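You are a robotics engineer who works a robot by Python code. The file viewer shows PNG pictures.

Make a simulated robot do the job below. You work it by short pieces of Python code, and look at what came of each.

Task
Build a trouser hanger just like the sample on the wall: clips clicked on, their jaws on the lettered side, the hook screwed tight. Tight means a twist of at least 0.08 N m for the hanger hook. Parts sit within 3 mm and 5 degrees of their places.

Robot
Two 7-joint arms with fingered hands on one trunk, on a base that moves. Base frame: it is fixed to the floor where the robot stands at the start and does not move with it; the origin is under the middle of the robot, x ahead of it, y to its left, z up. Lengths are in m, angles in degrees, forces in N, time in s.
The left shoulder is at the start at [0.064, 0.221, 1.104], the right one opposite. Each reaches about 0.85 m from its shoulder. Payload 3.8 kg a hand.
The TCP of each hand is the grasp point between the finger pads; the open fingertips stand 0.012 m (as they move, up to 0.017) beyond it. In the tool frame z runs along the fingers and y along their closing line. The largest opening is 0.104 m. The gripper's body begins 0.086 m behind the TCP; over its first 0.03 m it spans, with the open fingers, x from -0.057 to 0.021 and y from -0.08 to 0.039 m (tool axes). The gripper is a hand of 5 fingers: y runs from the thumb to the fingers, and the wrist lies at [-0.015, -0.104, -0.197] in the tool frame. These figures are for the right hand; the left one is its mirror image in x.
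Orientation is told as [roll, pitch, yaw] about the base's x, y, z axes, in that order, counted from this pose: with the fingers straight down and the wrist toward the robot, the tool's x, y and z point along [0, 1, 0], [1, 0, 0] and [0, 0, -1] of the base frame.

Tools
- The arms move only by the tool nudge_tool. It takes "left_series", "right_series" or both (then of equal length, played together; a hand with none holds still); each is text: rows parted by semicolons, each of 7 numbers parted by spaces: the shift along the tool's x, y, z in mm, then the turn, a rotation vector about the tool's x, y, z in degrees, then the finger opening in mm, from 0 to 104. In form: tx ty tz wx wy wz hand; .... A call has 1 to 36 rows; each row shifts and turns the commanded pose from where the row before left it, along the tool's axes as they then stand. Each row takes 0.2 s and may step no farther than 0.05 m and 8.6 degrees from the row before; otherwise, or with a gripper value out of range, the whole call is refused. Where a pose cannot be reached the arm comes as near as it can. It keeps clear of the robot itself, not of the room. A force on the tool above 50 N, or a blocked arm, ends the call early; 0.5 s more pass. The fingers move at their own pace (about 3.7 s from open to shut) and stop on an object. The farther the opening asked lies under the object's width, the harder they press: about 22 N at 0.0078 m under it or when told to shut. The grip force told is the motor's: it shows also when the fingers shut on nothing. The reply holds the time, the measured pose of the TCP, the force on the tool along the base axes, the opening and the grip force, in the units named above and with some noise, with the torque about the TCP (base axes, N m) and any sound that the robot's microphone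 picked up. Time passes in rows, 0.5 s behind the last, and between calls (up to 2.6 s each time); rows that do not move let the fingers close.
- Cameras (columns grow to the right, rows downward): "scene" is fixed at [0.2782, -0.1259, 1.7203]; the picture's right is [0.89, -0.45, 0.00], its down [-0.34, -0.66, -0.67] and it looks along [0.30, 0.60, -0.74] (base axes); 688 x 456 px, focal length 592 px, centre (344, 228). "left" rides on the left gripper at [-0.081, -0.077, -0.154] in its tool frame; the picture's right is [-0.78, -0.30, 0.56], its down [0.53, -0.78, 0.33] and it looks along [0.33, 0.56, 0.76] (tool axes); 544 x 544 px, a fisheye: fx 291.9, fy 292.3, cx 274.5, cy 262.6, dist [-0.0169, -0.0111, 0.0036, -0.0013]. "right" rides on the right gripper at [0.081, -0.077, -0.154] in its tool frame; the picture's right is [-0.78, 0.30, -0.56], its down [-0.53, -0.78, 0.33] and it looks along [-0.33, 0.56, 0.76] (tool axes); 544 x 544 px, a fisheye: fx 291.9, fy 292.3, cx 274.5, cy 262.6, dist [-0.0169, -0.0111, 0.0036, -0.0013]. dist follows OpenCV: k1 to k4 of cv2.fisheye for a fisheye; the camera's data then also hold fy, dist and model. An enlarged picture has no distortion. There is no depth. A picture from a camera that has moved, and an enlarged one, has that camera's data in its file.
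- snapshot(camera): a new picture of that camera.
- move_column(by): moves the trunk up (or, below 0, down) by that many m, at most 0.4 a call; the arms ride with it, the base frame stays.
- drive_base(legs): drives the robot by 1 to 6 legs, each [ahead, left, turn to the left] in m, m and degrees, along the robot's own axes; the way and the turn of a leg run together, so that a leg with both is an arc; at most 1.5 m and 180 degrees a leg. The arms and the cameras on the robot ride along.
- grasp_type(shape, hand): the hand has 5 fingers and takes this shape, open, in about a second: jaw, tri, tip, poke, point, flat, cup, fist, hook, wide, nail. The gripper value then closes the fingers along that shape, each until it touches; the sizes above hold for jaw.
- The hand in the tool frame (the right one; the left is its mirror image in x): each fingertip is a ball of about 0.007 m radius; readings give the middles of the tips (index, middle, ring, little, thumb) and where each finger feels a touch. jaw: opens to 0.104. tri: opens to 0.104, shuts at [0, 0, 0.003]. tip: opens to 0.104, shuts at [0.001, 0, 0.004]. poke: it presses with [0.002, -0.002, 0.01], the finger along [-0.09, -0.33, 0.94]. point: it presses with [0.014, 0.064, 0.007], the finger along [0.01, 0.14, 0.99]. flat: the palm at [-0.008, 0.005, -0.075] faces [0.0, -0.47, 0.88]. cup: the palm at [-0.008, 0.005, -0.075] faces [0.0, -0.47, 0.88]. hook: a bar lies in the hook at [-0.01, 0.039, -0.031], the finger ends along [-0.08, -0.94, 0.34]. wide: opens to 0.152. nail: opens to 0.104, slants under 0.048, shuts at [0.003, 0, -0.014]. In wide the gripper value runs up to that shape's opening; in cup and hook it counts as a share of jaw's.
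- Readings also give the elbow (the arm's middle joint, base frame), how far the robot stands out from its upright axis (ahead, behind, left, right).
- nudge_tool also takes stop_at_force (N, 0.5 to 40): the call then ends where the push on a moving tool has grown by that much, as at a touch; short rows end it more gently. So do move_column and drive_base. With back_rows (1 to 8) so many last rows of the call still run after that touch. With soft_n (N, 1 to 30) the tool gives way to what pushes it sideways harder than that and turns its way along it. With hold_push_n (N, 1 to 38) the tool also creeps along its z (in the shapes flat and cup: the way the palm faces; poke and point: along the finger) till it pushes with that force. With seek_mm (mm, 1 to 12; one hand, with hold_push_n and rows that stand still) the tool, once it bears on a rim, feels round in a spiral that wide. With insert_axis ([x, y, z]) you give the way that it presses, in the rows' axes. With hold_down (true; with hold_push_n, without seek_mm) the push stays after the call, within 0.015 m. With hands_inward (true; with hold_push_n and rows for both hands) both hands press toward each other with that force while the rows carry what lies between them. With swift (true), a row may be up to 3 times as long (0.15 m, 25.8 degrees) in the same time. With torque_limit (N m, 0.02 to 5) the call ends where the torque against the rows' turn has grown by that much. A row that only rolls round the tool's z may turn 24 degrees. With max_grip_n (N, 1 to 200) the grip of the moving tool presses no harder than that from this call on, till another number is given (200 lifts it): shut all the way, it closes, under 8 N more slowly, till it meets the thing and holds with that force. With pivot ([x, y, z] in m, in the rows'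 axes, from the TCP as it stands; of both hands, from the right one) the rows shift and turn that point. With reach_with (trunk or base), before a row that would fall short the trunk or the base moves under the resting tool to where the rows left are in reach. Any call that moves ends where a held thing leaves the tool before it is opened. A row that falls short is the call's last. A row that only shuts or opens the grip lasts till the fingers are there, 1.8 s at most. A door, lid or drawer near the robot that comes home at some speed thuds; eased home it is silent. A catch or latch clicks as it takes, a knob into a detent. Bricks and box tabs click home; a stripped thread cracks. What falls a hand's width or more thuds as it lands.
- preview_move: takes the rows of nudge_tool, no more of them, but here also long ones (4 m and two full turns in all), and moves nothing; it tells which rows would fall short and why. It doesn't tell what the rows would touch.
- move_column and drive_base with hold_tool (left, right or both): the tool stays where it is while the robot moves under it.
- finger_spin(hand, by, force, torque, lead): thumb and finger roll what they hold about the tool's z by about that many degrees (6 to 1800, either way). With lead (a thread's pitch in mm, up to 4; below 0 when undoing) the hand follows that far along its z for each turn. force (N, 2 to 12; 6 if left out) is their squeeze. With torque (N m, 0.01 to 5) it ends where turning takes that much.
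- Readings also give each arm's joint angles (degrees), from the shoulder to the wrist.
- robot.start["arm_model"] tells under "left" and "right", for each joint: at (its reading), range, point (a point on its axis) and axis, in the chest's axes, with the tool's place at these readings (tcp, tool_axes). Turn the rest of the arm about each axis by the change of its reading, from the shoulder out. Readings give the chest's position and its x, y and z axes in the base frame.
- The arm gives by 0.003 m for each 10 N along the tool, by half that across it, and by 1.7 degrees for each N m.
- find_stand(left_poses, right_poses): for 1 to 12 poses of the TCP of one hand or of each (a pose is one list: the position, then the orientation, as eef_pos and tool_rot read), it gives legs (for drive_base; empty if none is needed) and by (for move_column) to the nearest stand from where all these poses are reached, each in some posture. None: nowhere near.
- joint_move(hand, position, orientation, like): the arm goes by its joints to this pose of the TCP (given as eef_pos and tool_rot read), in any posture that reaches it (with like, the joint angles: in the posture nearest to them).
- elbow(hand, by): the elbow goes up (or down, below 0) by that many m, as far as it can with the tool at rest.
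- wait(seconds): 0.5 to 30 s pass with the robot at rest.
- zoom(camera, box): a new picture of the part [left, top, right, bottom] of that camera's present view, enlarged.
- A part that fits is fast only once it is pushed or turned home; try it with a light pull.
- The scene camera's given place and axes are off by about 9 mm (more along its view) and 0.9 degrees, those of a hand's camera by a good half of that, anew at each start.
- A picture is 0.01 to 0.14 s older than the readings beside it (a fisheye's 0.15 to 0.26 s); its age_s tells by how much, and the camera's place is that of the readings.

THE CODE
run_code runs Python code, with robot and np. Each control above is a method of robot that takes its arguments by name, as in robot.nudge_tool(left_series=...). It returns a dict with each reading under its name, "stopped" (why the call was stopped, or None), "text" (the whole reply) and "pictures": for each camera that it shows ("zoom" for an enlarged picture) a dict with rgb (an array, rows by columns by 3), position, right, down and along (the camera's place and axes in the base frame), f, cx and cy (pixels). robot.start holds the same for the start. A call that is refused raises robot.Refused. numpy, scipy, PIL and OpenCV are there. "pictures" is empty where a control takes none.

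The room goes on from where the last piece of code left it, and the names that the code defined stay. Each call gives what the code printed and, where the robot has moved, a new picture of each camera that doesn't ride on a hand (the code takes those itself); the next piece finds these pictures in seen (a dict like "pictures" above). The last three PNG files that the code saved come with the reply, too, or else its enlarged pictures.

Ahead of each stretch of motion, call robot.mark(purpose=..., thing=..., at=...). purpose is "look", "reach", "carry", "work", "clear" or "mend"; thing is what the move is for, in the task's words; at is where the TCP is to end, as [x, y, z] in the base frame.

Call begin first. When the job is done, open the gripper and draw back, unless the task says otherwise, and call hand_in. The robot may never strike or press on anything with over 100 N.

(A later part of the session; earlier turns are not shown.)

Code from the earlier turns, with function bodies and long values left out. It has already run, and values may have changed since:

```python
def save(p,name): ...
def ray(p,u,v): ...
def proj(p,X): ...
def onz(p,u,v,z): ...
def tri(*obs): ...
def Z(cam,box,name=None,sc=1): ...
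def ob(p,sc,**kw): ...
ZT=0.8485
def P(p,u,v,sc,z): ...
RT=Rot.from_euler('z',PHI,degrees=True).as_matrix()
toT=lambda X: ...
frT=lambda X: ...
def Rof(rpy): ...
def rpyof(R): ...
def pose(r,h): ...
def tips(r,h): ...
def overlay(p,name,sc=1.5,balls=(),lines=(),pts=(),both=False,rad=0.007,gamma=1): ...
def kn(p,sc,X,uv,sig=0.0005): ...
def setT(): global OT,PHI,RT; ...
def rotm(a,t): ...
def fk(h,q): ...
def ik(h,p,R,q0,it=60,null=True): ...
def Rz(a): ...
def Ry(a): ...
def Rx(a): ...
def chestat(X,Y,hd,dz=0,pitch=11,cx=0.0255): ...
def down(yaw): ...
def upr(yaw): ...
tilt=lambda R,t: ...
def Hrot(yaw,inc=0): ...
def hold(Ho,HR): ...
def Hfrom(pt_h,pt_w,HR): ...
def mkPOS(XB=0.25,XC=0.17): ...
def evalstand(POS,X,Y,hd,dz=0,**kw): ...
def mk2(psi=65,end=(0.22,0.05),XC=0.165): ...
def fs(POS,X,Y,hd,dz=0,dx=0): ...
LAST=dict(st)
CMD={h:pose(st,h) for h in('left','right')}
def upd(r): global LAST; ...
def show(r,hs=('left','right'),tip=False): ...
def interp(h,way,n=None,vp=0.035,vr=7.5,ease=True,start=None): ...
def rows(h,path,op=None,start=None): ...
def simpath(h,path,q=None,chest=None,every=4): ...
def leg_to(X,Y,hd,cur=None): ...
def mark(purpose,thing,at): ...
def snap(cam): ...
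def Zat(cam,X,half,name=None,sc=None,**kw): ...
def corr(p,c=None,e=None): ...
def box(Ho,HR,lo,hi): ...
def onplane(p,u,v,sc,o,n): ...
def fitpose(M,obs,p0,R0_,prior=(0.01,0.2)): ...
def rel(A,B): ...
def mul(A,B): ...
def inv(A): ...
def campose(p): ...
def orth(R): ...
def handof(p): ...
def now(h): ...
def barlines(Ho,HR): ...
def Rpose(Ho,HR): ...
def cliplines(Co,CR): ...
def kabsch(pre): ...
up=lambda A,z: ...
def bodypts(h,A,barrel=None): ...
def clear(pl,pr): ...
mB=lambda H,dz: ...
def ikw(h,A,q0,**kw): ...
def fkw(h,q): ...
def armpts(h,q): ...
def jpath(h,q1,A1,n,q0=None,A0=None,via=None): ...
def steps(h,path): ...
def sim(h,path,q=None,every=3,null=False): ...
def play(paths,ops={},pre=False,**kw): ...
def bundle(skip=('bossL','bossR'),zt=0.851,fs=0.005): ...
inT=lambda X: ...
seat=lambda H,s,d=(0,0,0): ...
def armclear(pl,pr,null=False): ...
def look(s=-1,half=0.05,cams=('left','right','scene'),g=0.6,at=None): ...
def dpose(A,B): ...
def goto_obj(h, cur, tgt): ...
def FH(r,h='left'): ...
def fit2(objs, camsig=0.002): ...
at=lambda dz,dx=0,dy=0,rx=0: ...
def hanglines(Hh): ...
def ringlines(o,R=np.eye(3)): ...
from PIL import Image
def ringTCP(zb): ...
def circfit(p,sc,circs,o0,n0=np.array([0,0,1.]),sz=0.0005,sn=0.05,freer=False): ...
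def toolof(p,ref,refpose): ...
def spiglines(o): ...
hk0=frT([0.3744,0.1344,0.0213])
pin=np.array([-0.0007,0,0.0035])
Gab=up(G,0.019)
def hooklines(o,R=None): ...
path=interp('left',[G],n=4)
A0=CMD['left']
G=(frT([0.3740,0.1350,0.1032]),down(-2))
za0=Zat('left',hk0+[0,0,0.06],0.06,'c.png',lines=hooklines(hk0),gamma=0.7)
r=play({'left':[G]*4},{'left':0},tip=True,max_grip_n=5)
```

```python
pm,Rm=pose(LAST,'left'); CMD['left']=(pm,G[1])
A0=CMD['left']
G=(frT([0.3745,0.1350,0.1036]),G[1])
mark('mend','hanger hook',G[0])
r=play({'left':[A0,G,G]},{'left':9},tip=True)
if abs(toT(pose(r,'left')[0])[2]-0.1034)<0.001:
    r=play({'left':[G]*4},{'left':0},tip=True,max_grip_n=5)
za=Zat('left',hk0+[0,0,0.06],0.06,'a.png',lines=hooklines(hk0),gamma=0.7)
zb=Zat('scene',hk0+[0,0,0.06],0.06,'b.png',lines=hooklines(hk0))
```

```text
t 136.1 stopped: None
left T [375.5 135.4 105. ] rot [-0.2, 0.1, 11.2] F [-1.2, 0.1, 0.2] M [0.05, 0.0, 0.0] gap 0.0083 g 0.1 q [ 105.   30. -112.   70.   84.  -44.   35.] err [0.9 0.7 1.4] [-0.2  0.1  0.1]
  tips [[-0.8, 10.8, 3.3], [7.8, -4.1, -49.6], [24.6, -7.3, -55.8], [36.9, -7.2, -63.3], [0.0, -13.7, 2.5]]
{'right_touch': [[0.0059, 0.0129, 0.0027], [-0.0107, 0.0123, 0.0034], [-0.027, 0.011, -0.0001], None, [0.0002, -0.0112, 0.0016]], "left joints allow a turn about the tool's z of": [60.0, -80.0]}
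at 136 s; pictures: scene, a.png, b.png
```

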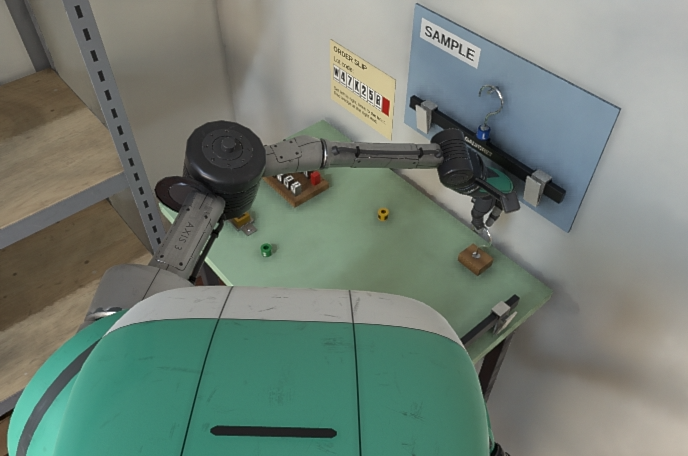

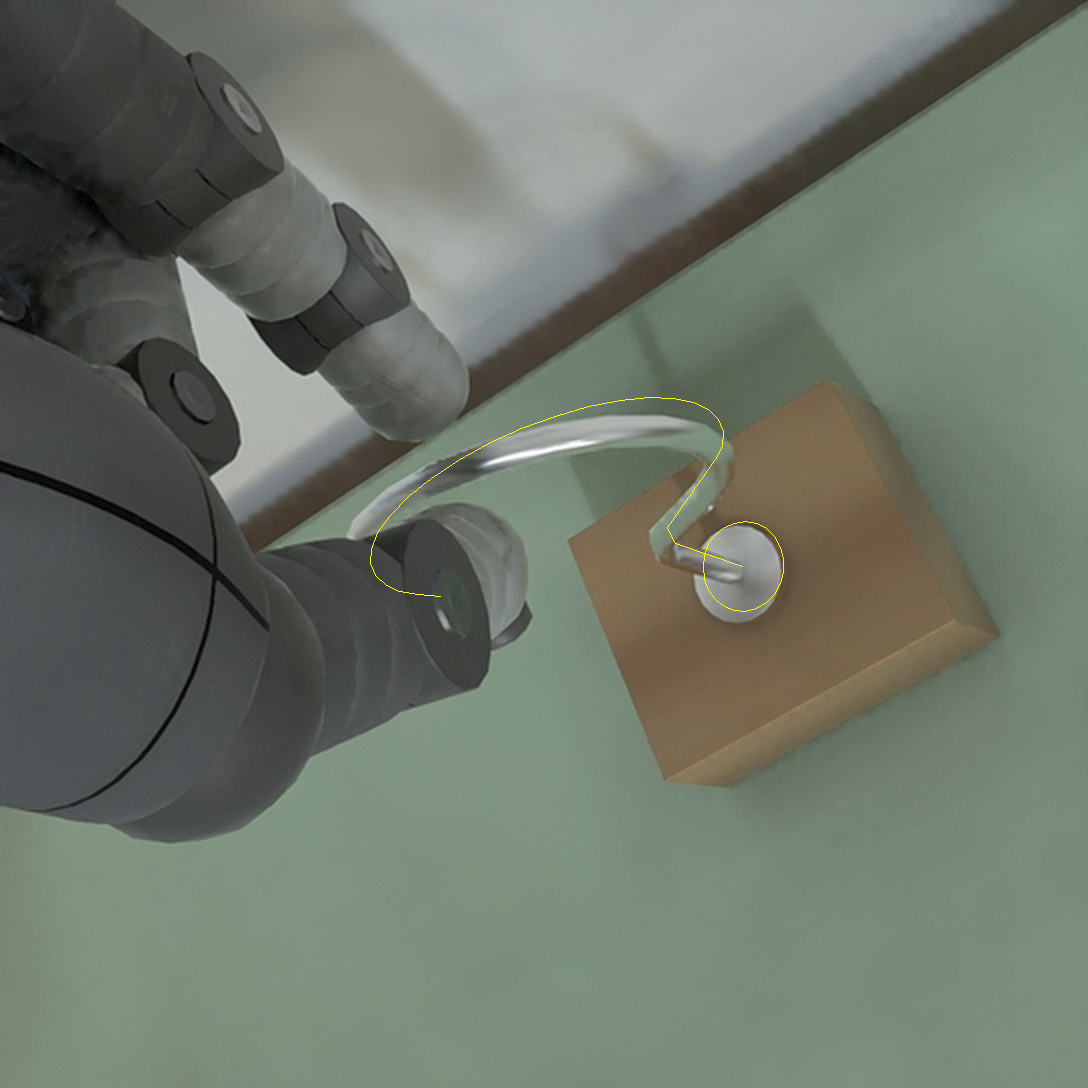

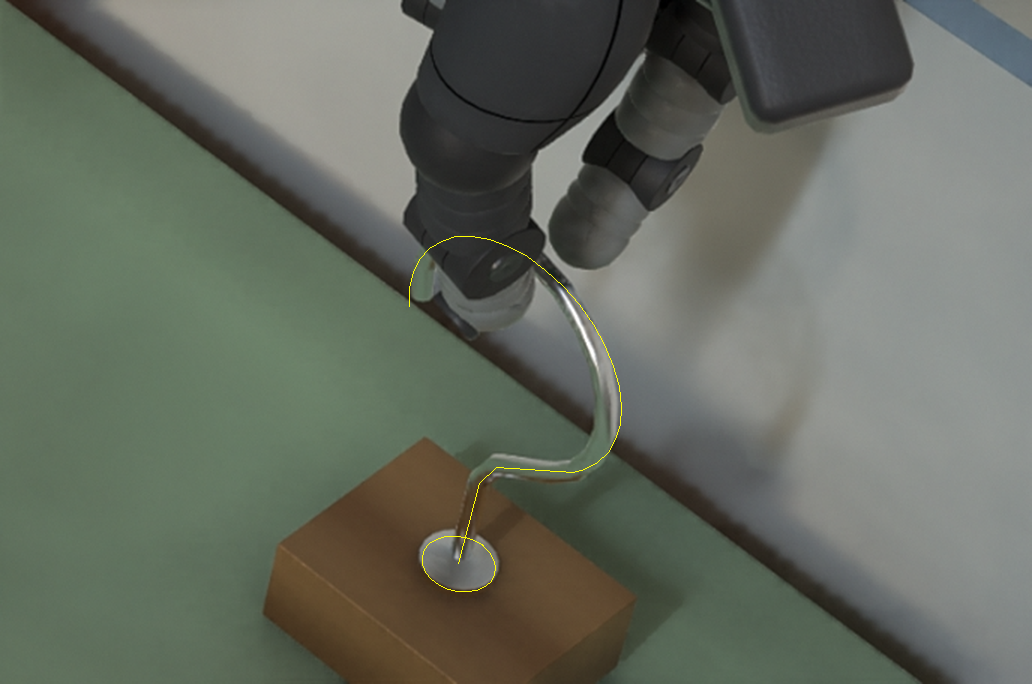

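```python
for nm,a,b in [('index',(409,382),(589,228)),('disc',(738,573),(458,560)),('blkFL',(667,779),(277,545)),('blkFR',(954,621),(497,716)),('blkBL',(568,541),(426,437)),('blkBR',(830,379),(635,600)),('kink',(660,540),(494,465))]:
    X,e=tri((corr(za),a[0]/2,a[1]/2),(corr(zb),b[0]/1.5,b[1]/1.5)); print(nm,np.round(toT(X)*1000,1),e)
print(toT(za['position']),toT(za0['position']))
zc=Zat('right',hk0+[0,0,0.06],0.07,'c.png',lines=hooklines(hk0))
```

```text
index [383.6 132.3 105.2] [np.float64(0.3), np.float64(0.3)]
disc [373.1 134.4  23.7] [np.float64(0.3), np.float64(0.3)]
blkFL [353.2 158.8  20.8] [np.float64(0.2), np.float64(0.2)]
blkFR [353.5 109.   20.2] [np.float64(1.4), np.float64(1.4)]
blkBL [391.4 157.8  23.1] [np.float64(0.4), np.float64(0.4)]
blkBR [392.6 109.4  20.2] [np.float64(0.4), np.float64(0.4)]
kink [372.6 132.2  52.2] [np.float64(0.5), np.float64(0.5)]
[0.2945 0.0574 0.26  ] [0.2955 0.0581 0.2557]
at 136 s; pictures: c.png
```

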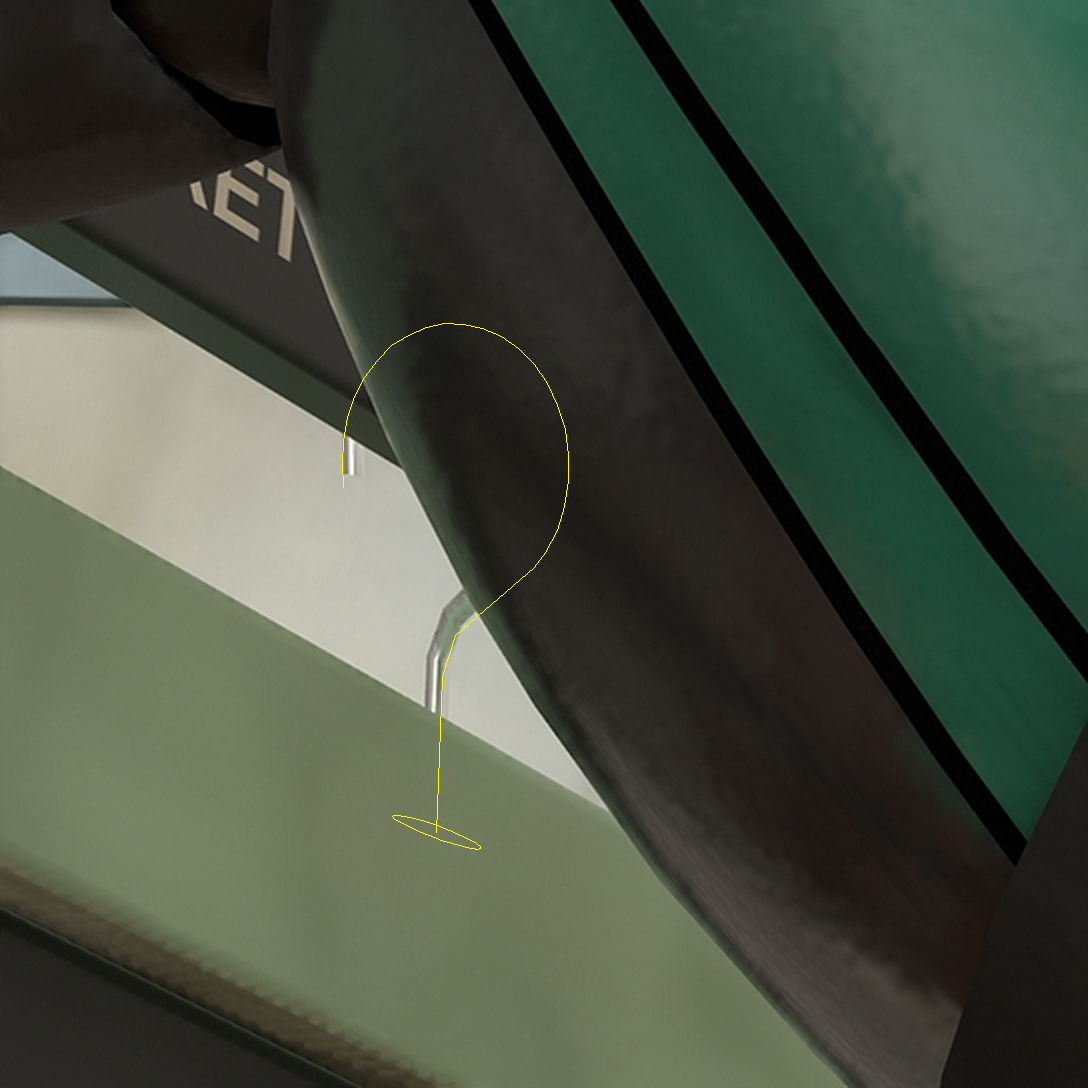

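```python
G=(G[0]+RT@np.array([-0.0007,0,-0.0012]),G[1])
mark('reach','hanger hook',G[0])
r=play({'left':[G]*5},{'left':[9,0]},tip=True,max_grip_n=5)
za=Zat('left',hk0+[0,0,0.06],0.06,'a.png',lines=hooklines(hk0),gamma=0.7)
zb=Zat('scene',hk0+[0,0,0.06],0.06,'b.png',lines=hooklines(hk0))
```

```text
t 137.8 stopped: None
left T [374.8 134.6 104.9] rot [-0.2, 0.1, 11.2] F [-0.2, 0.8, 2.5] M [0.0, 0.03, 0.0] gap 0.0 g 4.6 q [ 105.   30. -112.   71.   84.  -44.   35.] err [ 1.1 -0.2  2.5] [-0.2  0.1  0.1]
  tips [[-1.7, 5.8, 5.5], [7.9, -3.2, -54.7], [25.6, -6.7, -62.2], [35.9, -7.9, -67.4], [0.8, -8.4, 3.0]]
{'left_mean force': [0.03, 0.14, 1.05], 'left_touch': [[-0.0013, 0.0013, 0.006], None, None, None, [-0.0004, -0.0023, 0.0045]], 'right_mean force': [-0.32, -0.16, 1.92], 'right_touch': [[0.0067, 0.0135, 0.0027], [-0.0115, 0.0124, 0.0025], [-0.026, 0.0105, 0.0001], None, [0.0, -0.0109, 0.0014]], "left joints allow a turn about the tool's z of": [60.0, -80.0]}
at 138 s; pictures: scene, a.png, b.png
```

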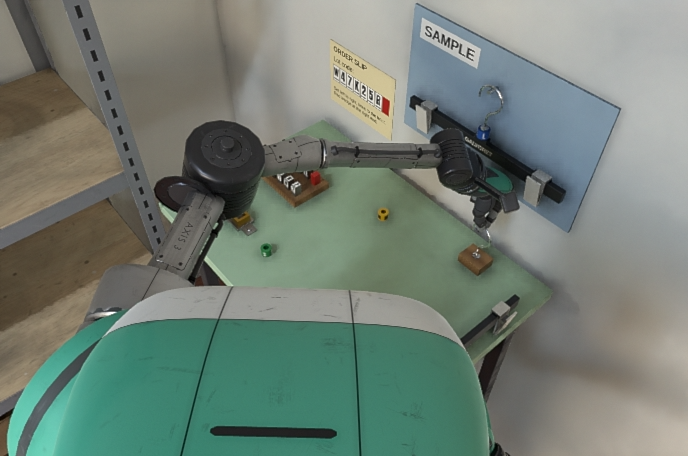

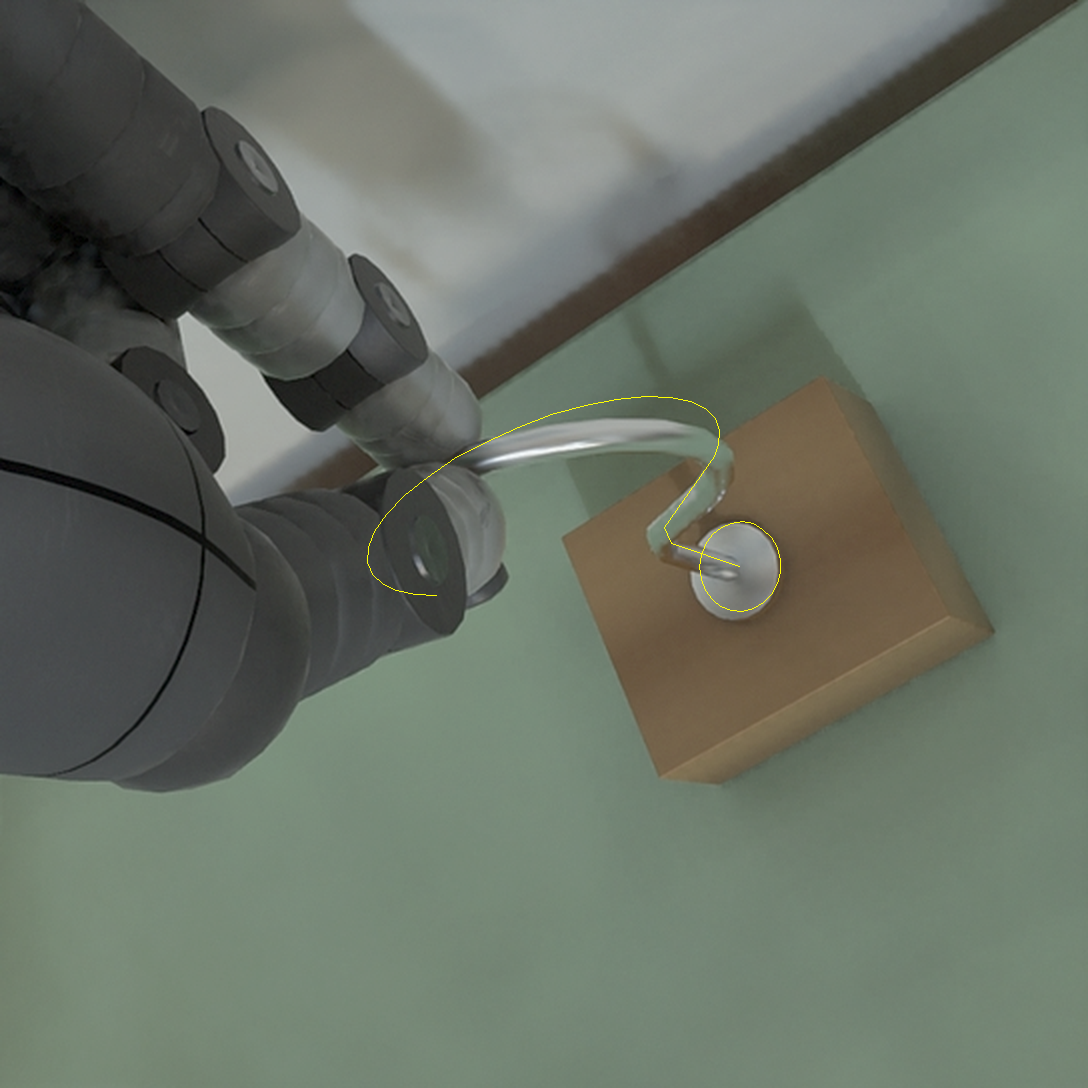

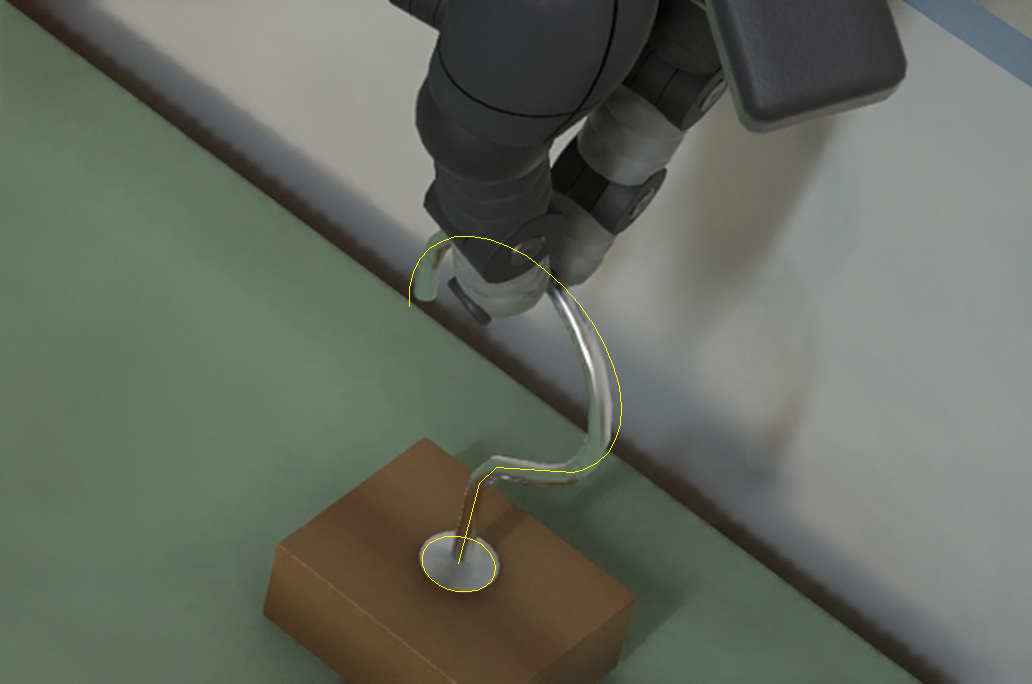

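```python
mark('carry','hanger hook',frT([0.168,0.019,0.17]))
A1=up(G,0.007)
r=play({'left':interp('left',[A1],n=2)+[A1]*2},{'left':0},tip=True)
za=Zat('left',hk0+[0,0,0.06],0.06,'a.png',gamma=0.7)
zb=Zat('scene',hk0+[0,0,0.06],0.06,'b.png')
```

```text
t 138.6 stopped: None
left T [374.1 135.7 109.9] rot [-0.2, 0.1, 11.2] F [-0.4, -0.1, 0.4] M [0.01, -0.02, -0.02] gap 0.0 g 4.9 q [ 105.   30. -112.   71.   84.  -44.   34.] err [0.1 0.7 0.5] [-0.2  0.1  0.1]
  tips [[-0.4, 5.6, 5.1], [7.8, -2.8, -56.7], [24.8, -6.7, -64.2], [36.4, -6.2, -69.6], [0.9, -8.1, 2.2]]
{'left_mean force': [-0.16, 0.11, 0.09], 'left_touch': [[-0.0011, -0.0004, 0.0064], None, None, None, [0.0007, -0.0028, 0.0056]], 'right_mean force': [0.24, -0.29, 1.4], 'right_touch': [[0.006, 0.0127, 0.0029], [-0.0113, 0.0128, 0.0029], [-0.0263, 0.0113, -0.0006], None, [-0.0005, -0.0113, 0.0013]], "left joints allow a turn about the tool's z of": [60.0, -80.0]}
at 139 s; pictures: scene, a.png, b.png
```

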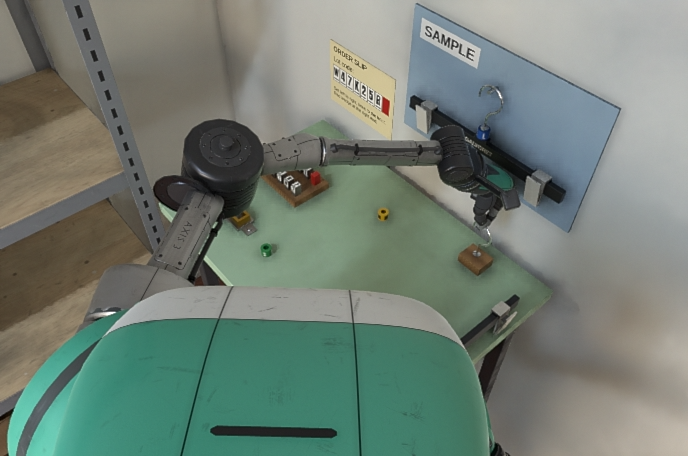

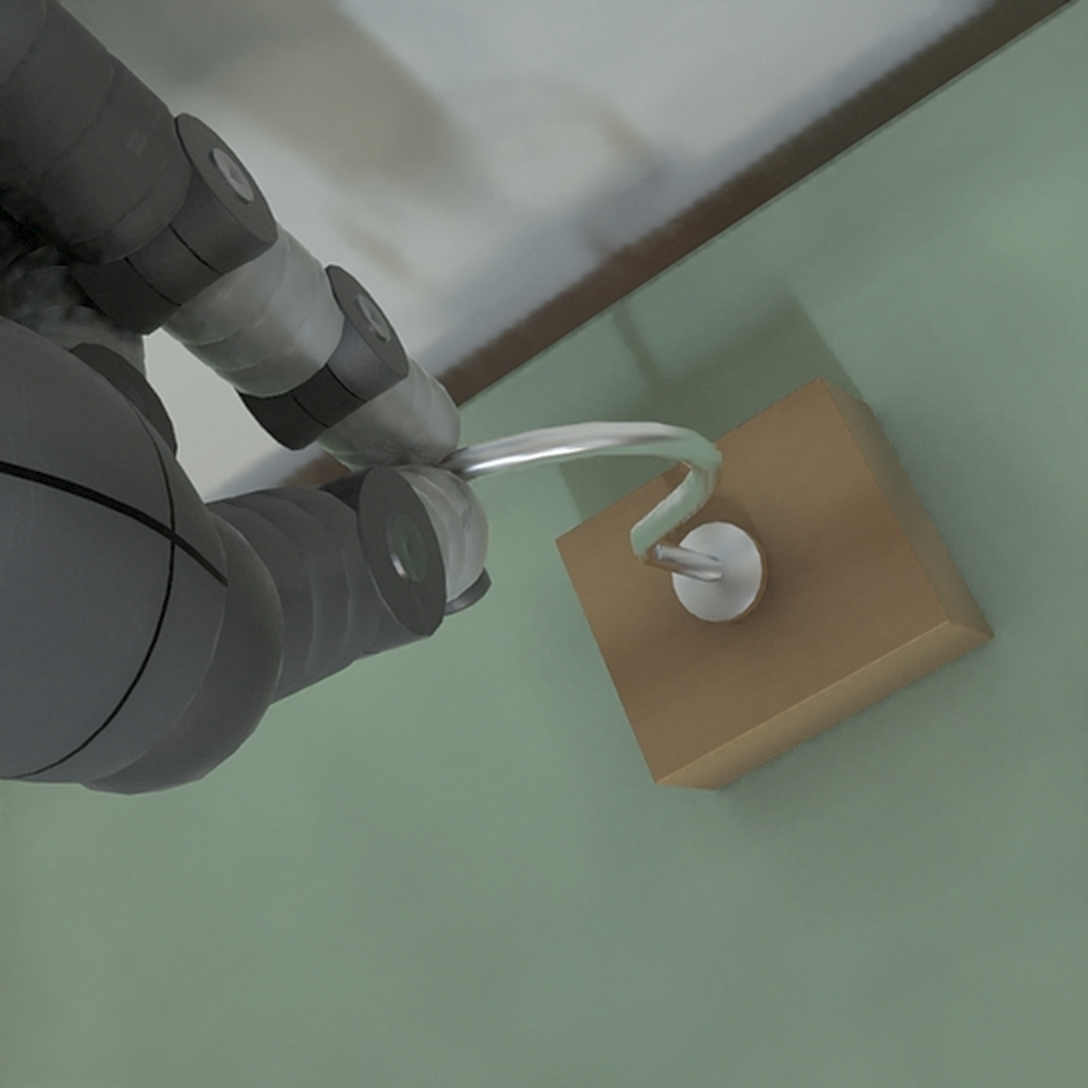

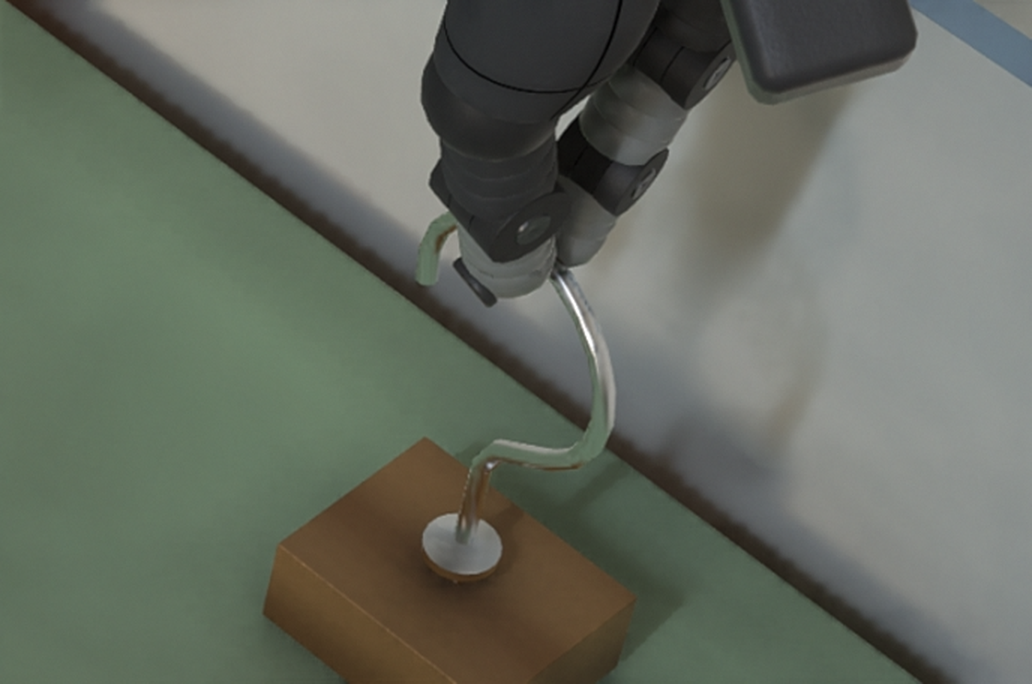

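```python
import cv2
def boxat(cam,X,half):
    p=snap(cam); q=corr(p); u,v=proj(q,X); s=half*p['f']/np.linalg.norm(X-q['position']); H_,W_=p['rgb'].shape[:2]; sx=s*W_/H_
    return np.round([max(0,u-sx),max(0,v-s),min(W_,u+sx),min(H_,v+s)])
bx=boxat('left',hk0+[0,0,0.06],0.04)
w0=Z('left',bx)
r=upd(robot.wait(seconds=3)); show(r,('left',),True)
w1=Z('left',bx)
a=np.hstack([w0['rgb'],w1['rgb'],np.clip(128+3*(w1['rgb'].astype(int)-w0['rgb']),0,255).astype(np.uint8)])
Image.fromarray(a).save('a.png')
```

```text
t 141.6 stopped: None
left T [374.2 135.7 109.9] rot [-0.2, 0.1, 11.2] F [0.2, -0.5, -0.3] M [0.0, -0.03, -0.03] gap 0.0 g 4.9 q [ 105.   30. -112.   71.   84.  -44.   34.] err [0.2 0.7 0.5] [-0.2  0.1  0.1]
  tips [[-0.4, 5.6, 5.1], [7.8, -2.8, -56.7], [24.8, -6.7, -64.2], [36.4, -6.2, -69.6], [0.9, -8.1, 2.2]]
{'left_mean force': [-0.14, 0.08, -0.22], 'left_touch': [[-0.001, 0.0003, 0.0067], None, None, None, [0.0003, -0.003, 0.006]], 'right_mean force': [-0.34, -0.36, 2.0], 'right_touch': [[0.0072, 0.0136, 0.0028], [-0.011, 0.012, 0.0028], [-0.0273, 0.0107, 0.0], None, [0.0001, -0.0114, 0.0026]]}
at 142 s; pictures: scene, a.png
```

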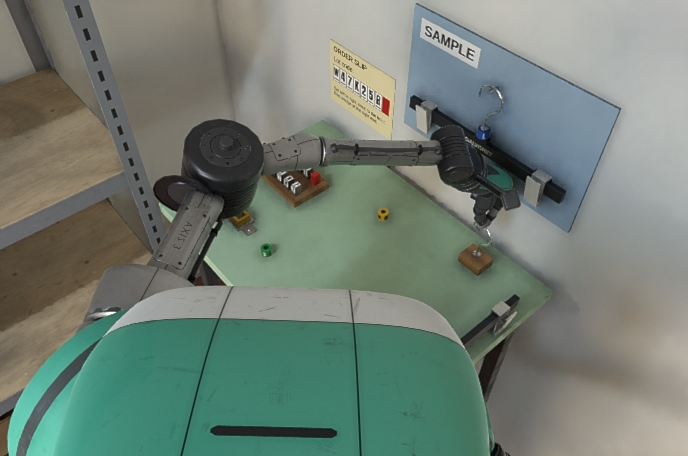

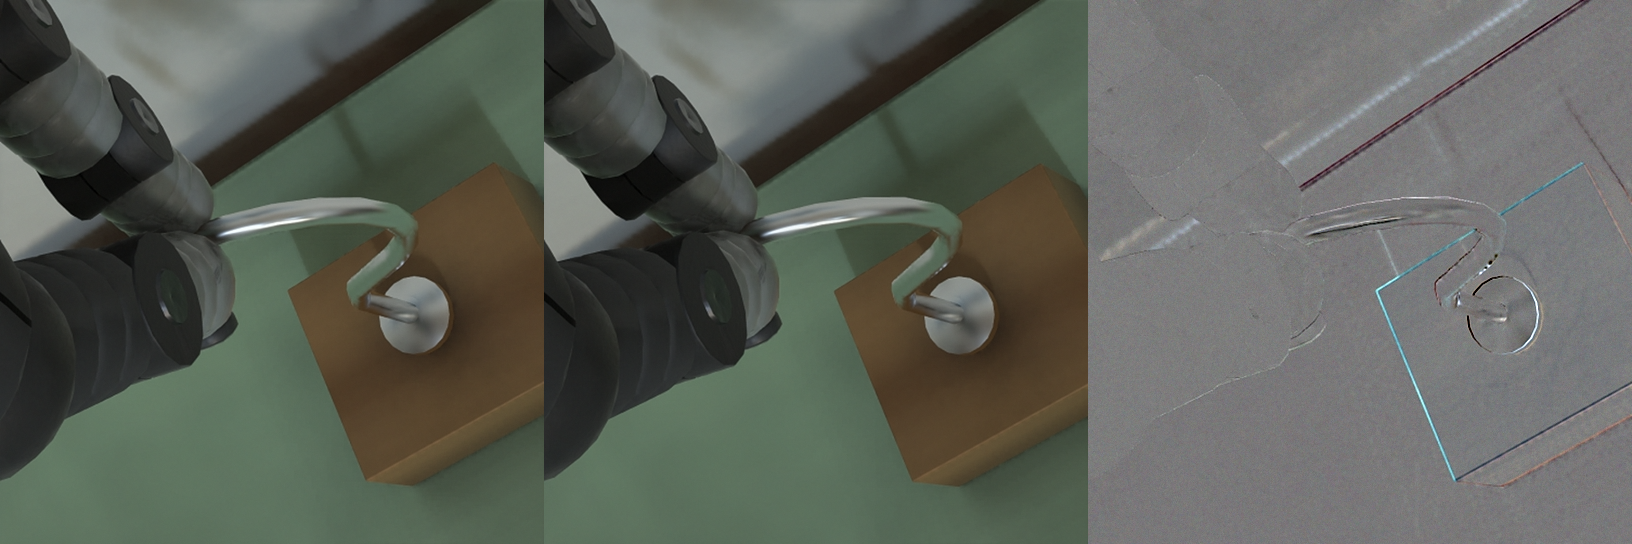

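```python
r=upd(robot.wait(seconds=2)); print(r['left_touch'])
w2=Z('left',bx)
def shift(a,b,box):
    l,t,rr,bb=box; A=cv2.cvtColor(a['rgb'],cv2.COLOR_RGB2GRAY).astype(np.float32); B=cv2.cvtColor(b['rgb'],cv2.COLOR_RGB2GRAY).astype(np.float32)
    M=np.array([[1,0,l],[0,1,t]],np.float32); _,M=cv2.findTransformECC(A[t:bb,l:rr],B,M,cv2.MOTION_TRANSLATION,(3,100,1e-6),None,3); return np.round(M[:,2]-[l,t],2)
for nm,box in [('disc',(375,270,460,360)),('wire',(225,195,300,245)),('thumb',(120,240,240,370)),('block',(340,440,440,500))]:
    print(nm,shift(w0,w1,box),shift(w1,w2,box))
```

```text
[[-0.0003, 0.0008, 0.0061], None, None, None, [-0.0014, -0.0034, 0.0061]]
disc [1.1  0.33] [0.09 0.11]
wire [ 0.42 -0.44] [ 0.05 -1.5 ]
thumb [-0.08 -0.25] [ 0.52 -1.68]
block [2.56 0.7 ] [-0.15  0.17]
at 144 s; pictures: scene, 518_zoom.png
```

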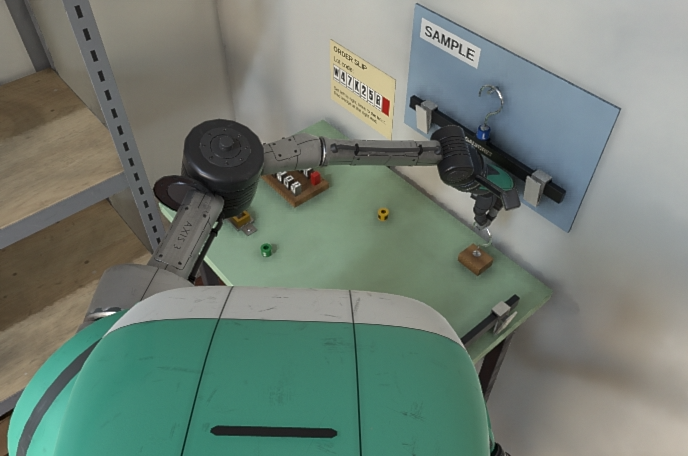

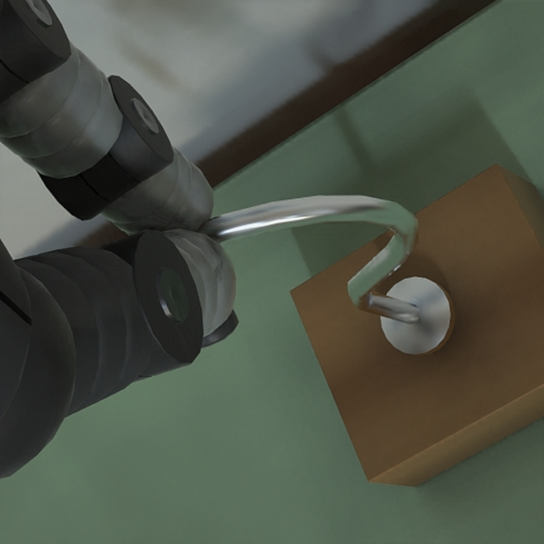

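```python
A1=up(G,0.030)
r=play({'left':interp('left',[A1],n=4)+[A1]*2},{'left':0},tip=True)
w3=Z('left',bx); overlay(w3,'a.png',2,gamma=0.7)
zb=Zat('scene',hk0+[0,0,0.06],0.06,'b.png',lines=hooklines(hk0+[0,0,0.027]))
zc=Zat('right',hk0+[0,0,0.06],0.05,'c.png',lines=hooklines(hk0+[0,0,0.027]))
```

```text
t 144.9 stopped: None
left T [373.6 134.5 132.6] rot [-0.2, 0.1, 11.2] F [-0.1, -0.5, 0.0] M [0.03, 0.02, 0.0] gap 0.0 g 4.8 q [ 107.   30. -111.   71.   85.  -47.   33.] err [-0.1 -0.6  0.2] [-0.2  0.1  0.1]
  tips [[-0.4, 5.6, 5.1], [7.8, -2.8, -56.7], [25.1, -5.0, -64.2], [36.4, -6.2, -69.6], [0.9, -8.1, 2.2]]
{'left_mean force': [-0.09, -0.1, -0.61], 'left_touch': [[-0.0012, 0.0009, 0.0065], None, None, None, [-0.0009, -0.0039, 0.0061]], 'right_mean force': [0.01, -0.72, 2.67], 'right_touch': [[0.006, 0.0125, 0.0037], [-0.0096, 0.0124, 0.0026], [-0.0283, 0.0115, -0.0009], None, [-0.0009, -0.0102, 0.0025]], "left joints allow a turn about the tool's z of": [60.0, -80.0]}
at 145 s; pictures: scene, a.png, b.png, c.png
```

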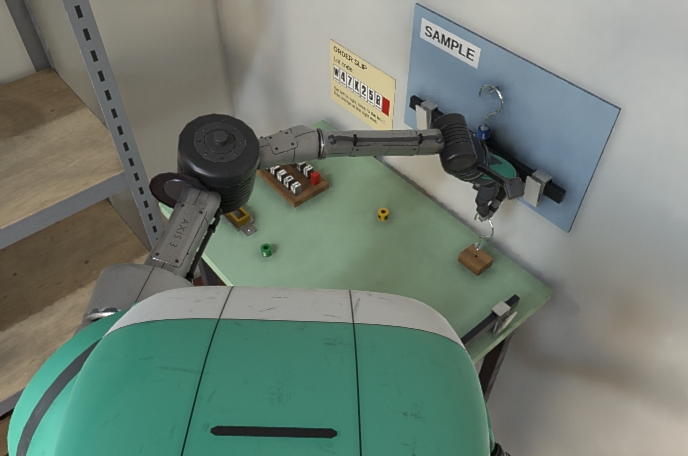

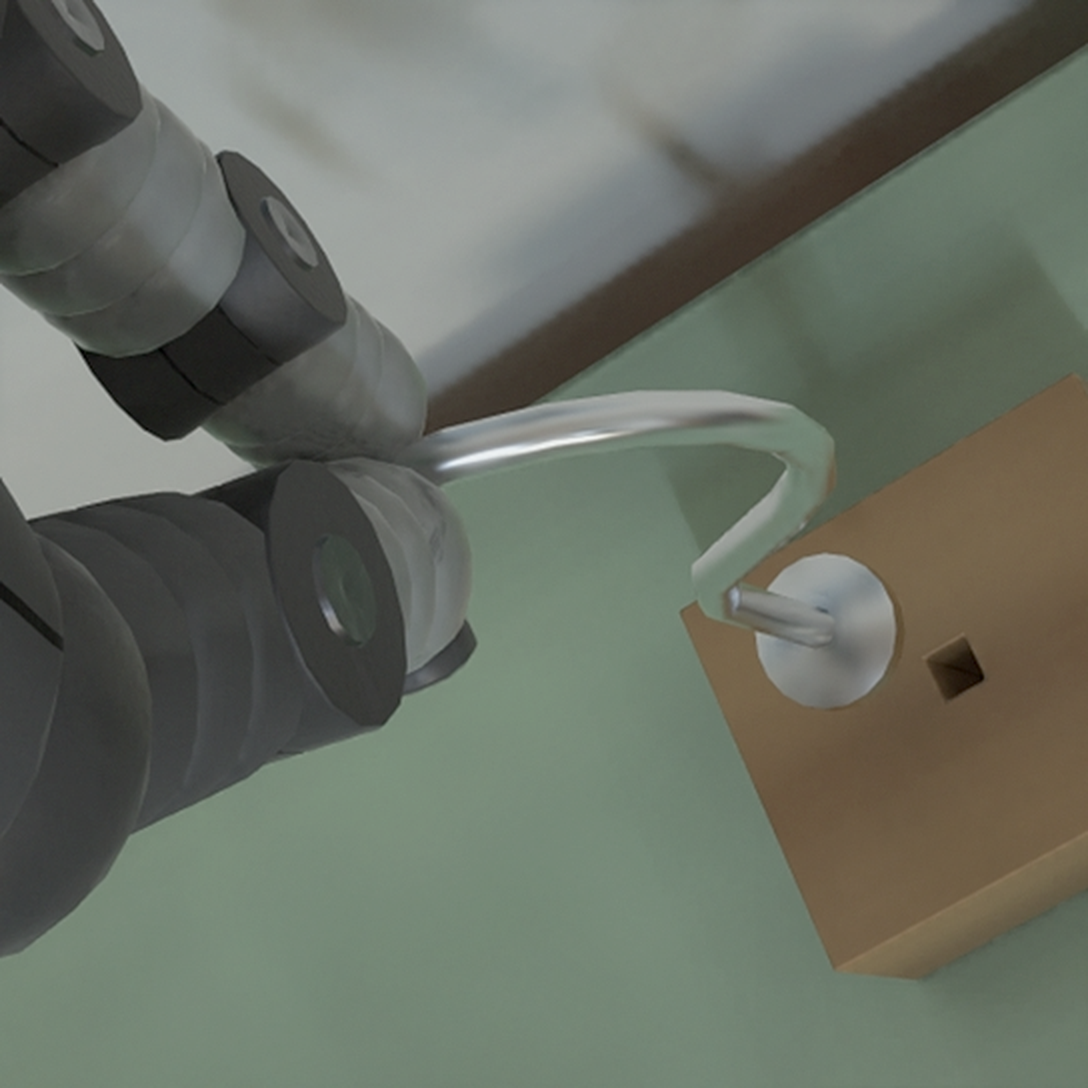

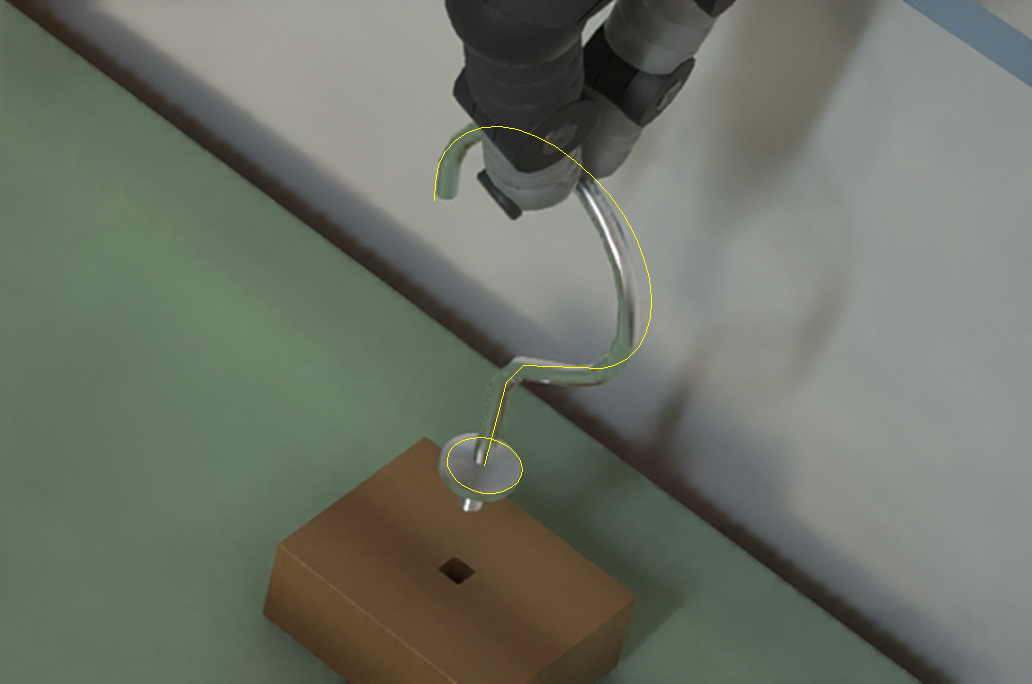

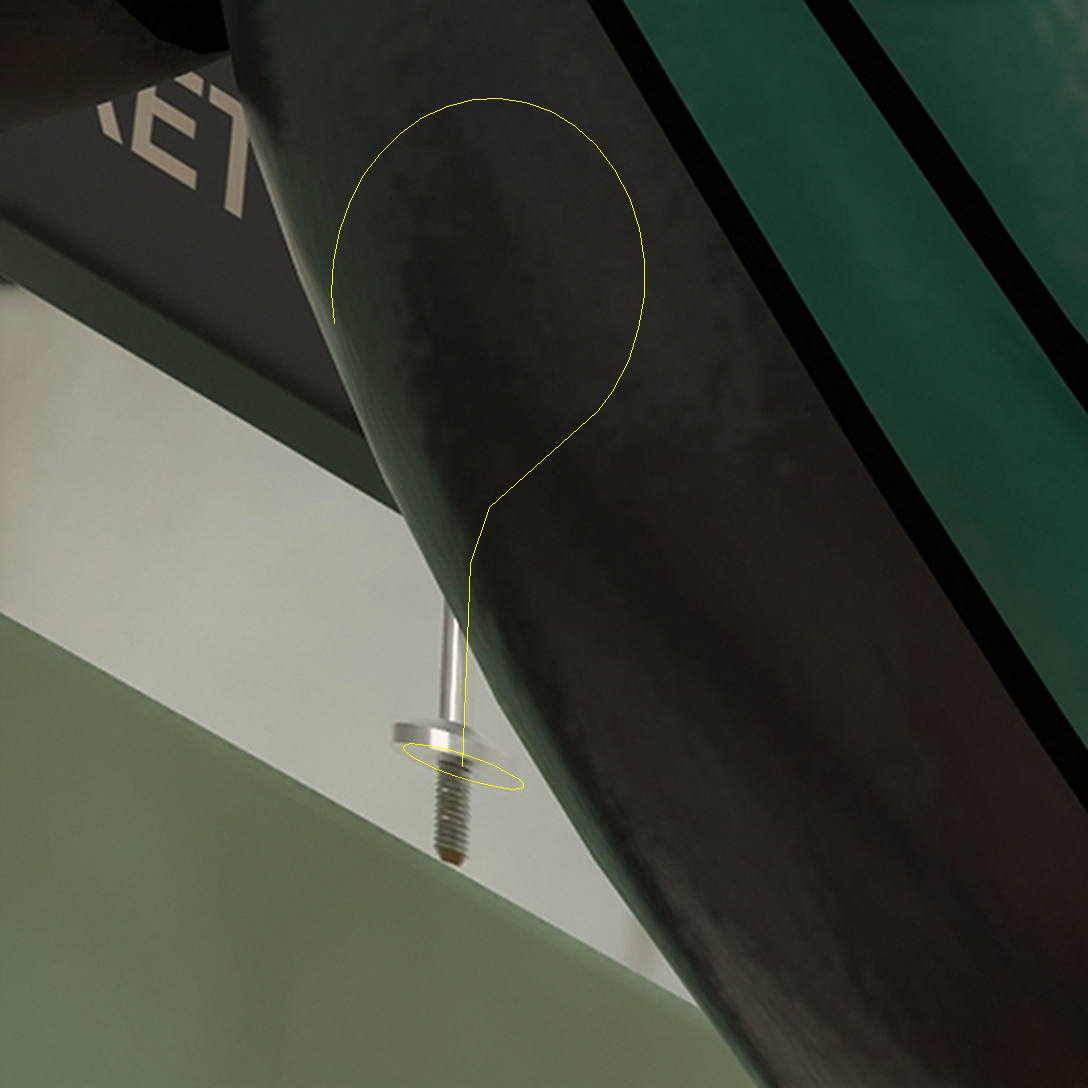

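```python
zd=Zat('right',hk0+[0,0,0.025],0.016,'a.png')
print(zd['f'],np.linalg.norm(zd['position']-hk0-[0,0,0.025]),toT(zd['position']))
```

```text
2029.4 0.4588859540439155 [ 0.023  -0.1443 -0.0507]
at 145 s; pictures: a.png
```

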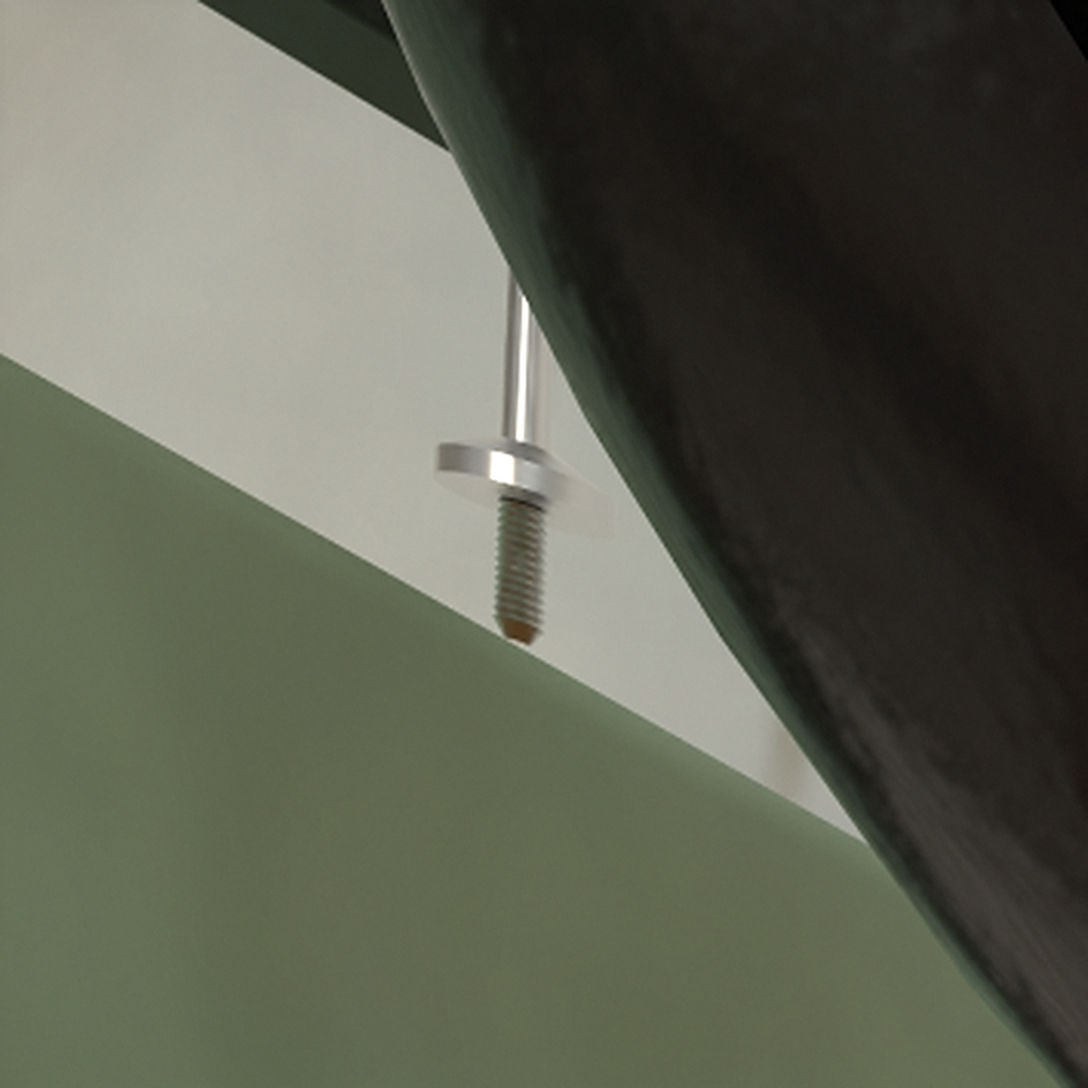

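```python
o=hk0+[0,0,0.027]; n=o-zd['position']; n[2]=0; n/=np.linalg.norm(n)
for nm,uv in [('dtop',(525,478)),('dbot',(524,503)),('tip',(519,643)),('dl',(436,458)),('dr',(614,522)),('sl',(497,570)),('sr',(544,580)),('tl',(506,638)),('tr',(531,645)),('stem',(528,300)),('dl1',(437,445)),('dl2',(436,472))]:
    print(nm,np.round(toT(onplane(zd,*uv,2,o,n))*1000,1))
pm,Rm=pose(LAST,'left')
for a,b in [((826,630),(480,465))]:
    X,e=tri((corr(w3),a[0]/2,a[1]/2),(corr(zb),b[0]/1.5,b[1]/1.5),(corr(zd),525/2,478/2)); print(np.round(toT(X)*1000,1),e,Rm.T@(X-pm)*1000)
def camtool(p):
    # tool pose implied by a left picture's stated camera place
    return p['position']-pose(LAST,'left')[1]@CAMT
CAMT=np.array([-0.081,-0.077,-0.154])
print(Rm.T@(w3['position']-pm))
pt=camtool(w3)
for z in (0.0845,0.0855,0.0865): print(z,Rm.T@(onplane(w3,826,630,2,pt+Rm@[0,0,z],Rm[:,2])-pt)*1000, toT(onplane(w3,826,630,2,pt+Rm@[0,0,z],Rm[:,2])))
print('block hole',toT(P(w3,955,667,2,ZT+0.020)))
col=zd['rgb'][250:315,252:268].mean((1,2)); col-=np.convolve(col,np.ones(9)/9,'same'); F=abs(np.fft.rfft(col[5:-5],512)); k=np.argmax(F[50:])+50; print('period px',512/k)
```

```text
dtop [373.9 135.1  50. ]
dbot [373.9 135.1  48.2]
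tip [373.9 135.   38. ]
dl [369.6 140.5  49.4]
dr [378.1 129.7  48.9]
sl [372.7 136.5  42.7]
sr [374.9 133.7  43.1]
tl [373.3 135.8  38. ]
tr [374.4 134.3  38.1]
stem [373.7 135.3  63.6]
dl1 [369.6 140.4  50.4]
dl2 [369.6 140.4  48.4]
[372.5 134.5  49.8] [np.float64(0.6), np.float64(0.2), np.float64(0.4)] [ 0.2895 -0.9392 82.8158]
[-0.08   -0.0784 -0.1545]
0.0845 [ 0.1933  0.4613 84.5   ] [0.3725 0.1354 0.0486]
0.0855 [ 0.5552  0.7933 85.5   ] [0.3729 0.1358 0.0476]
0.0865 [ 0.917   1.1254 86.5   ] [0.3732 0.1361 0.0466]
block hole [0.3724 0.1347 0.02  ]
period px 5.019607843137255
at 145 s; pictures: none, as the robot has not moved
```

```python
discT=np.array([0.0002,0.0005,0.0845]); tipT=np.array([0.0003,0.0007,0.0965])
hole=frT([0.1683,0.0195,0.074])
Y0=70
Aab=(hole+[0,0,0.014]-down(Y0)@tipT,down(Y0))
path=interp('left',[(frT([0.30,0.105,0.168]),down(20)),Aab],n=16)
print(steps('left',path))
tw=[(hole-[0,0,0.003]-down(y)@tipT,down(y)) for y in np.arange(Y0,-151,-20)]
q=sim('left',path+tw)
play({'left':path+tw},{'left':0},pre=True); clear(path+tw,[CMD['right']])
```

```text
(np.float64(0.021487832014790143), np.float64(5.357142857142869))
0 [ 108.   31. -111.   73.   84.  -47.   36.] e 0.000 m 36 elbow [-0.04  0.27  0.39]
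3 [ 116.   34. -115.   89.   74.  -57.   64.] e 0.000 m 32 elbow [-0.05  0.28  0.42]
6 [ 121.   33. -115.  100.   71.  -71.   88.] e 0.000 m 32 elbow [-0.06  0.28  0.44]
9 [ 123.   28. -114.  106.   75.  -85.  109.] e 0.000 m 30 elbow [-0.05  0.26  0.45]
12 [ 123.   22. -112.  107.   83.  -96.  128.] e 0.000 m 19 elbow [-0.04  0.23  0.46]
15 [ 123.   18. -110.  106.   89. -102.  139.] e 0.000 m 13 elbow [-0.03  0.21  0.46]
18 [ 124.   31. -113.  122.   71.  -82.  109.] e 0.000 m 22 elbow [-0.06  0.27  0.46]
21 [ 123.   50. -115.  123.   82.  -46.   36.] e 0.000 m 21 elbow [-0.12  0.33  0.43]
24 [ 107.   44. -101.   99.  128.  -63.  -57.] e 0.000 m 36 elbow [-0.08  0.32  0.38]
27 [ 102.   23.  -96.   73.  132. -102. -109.] e 0.000 m 13 elbow [-0.01  0.24  0.37]
28 rows: every row is in reach
left fingertips at the last pose, as now bent (base frame): [[0.645, 0.233, 1.017], [0.657, 0.232, 1.077], [0.67, 0.221, 1.084], [0.679, 0.213, 1.089], [0.655, 0.241, 1.017]]
hands [124 123 123 125 127 125 124 122 121 121 119 119 112 104  99  97  83  83
  83  83  83  83  83  83  83  83  83  83]
L-table [ 38  50  69  88 106 124 140 157 172 184 187 190 192 193 194 195 195 210
 210 210 210 210 210 210 192 146 107  80]
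R-table [13 13 13 13 13 13 13 13 13 13 13 13 13 13 13 13 13 13 13 13 13 13 13 13
 13 13 13 13]
at 145 s; pictures: scene
```

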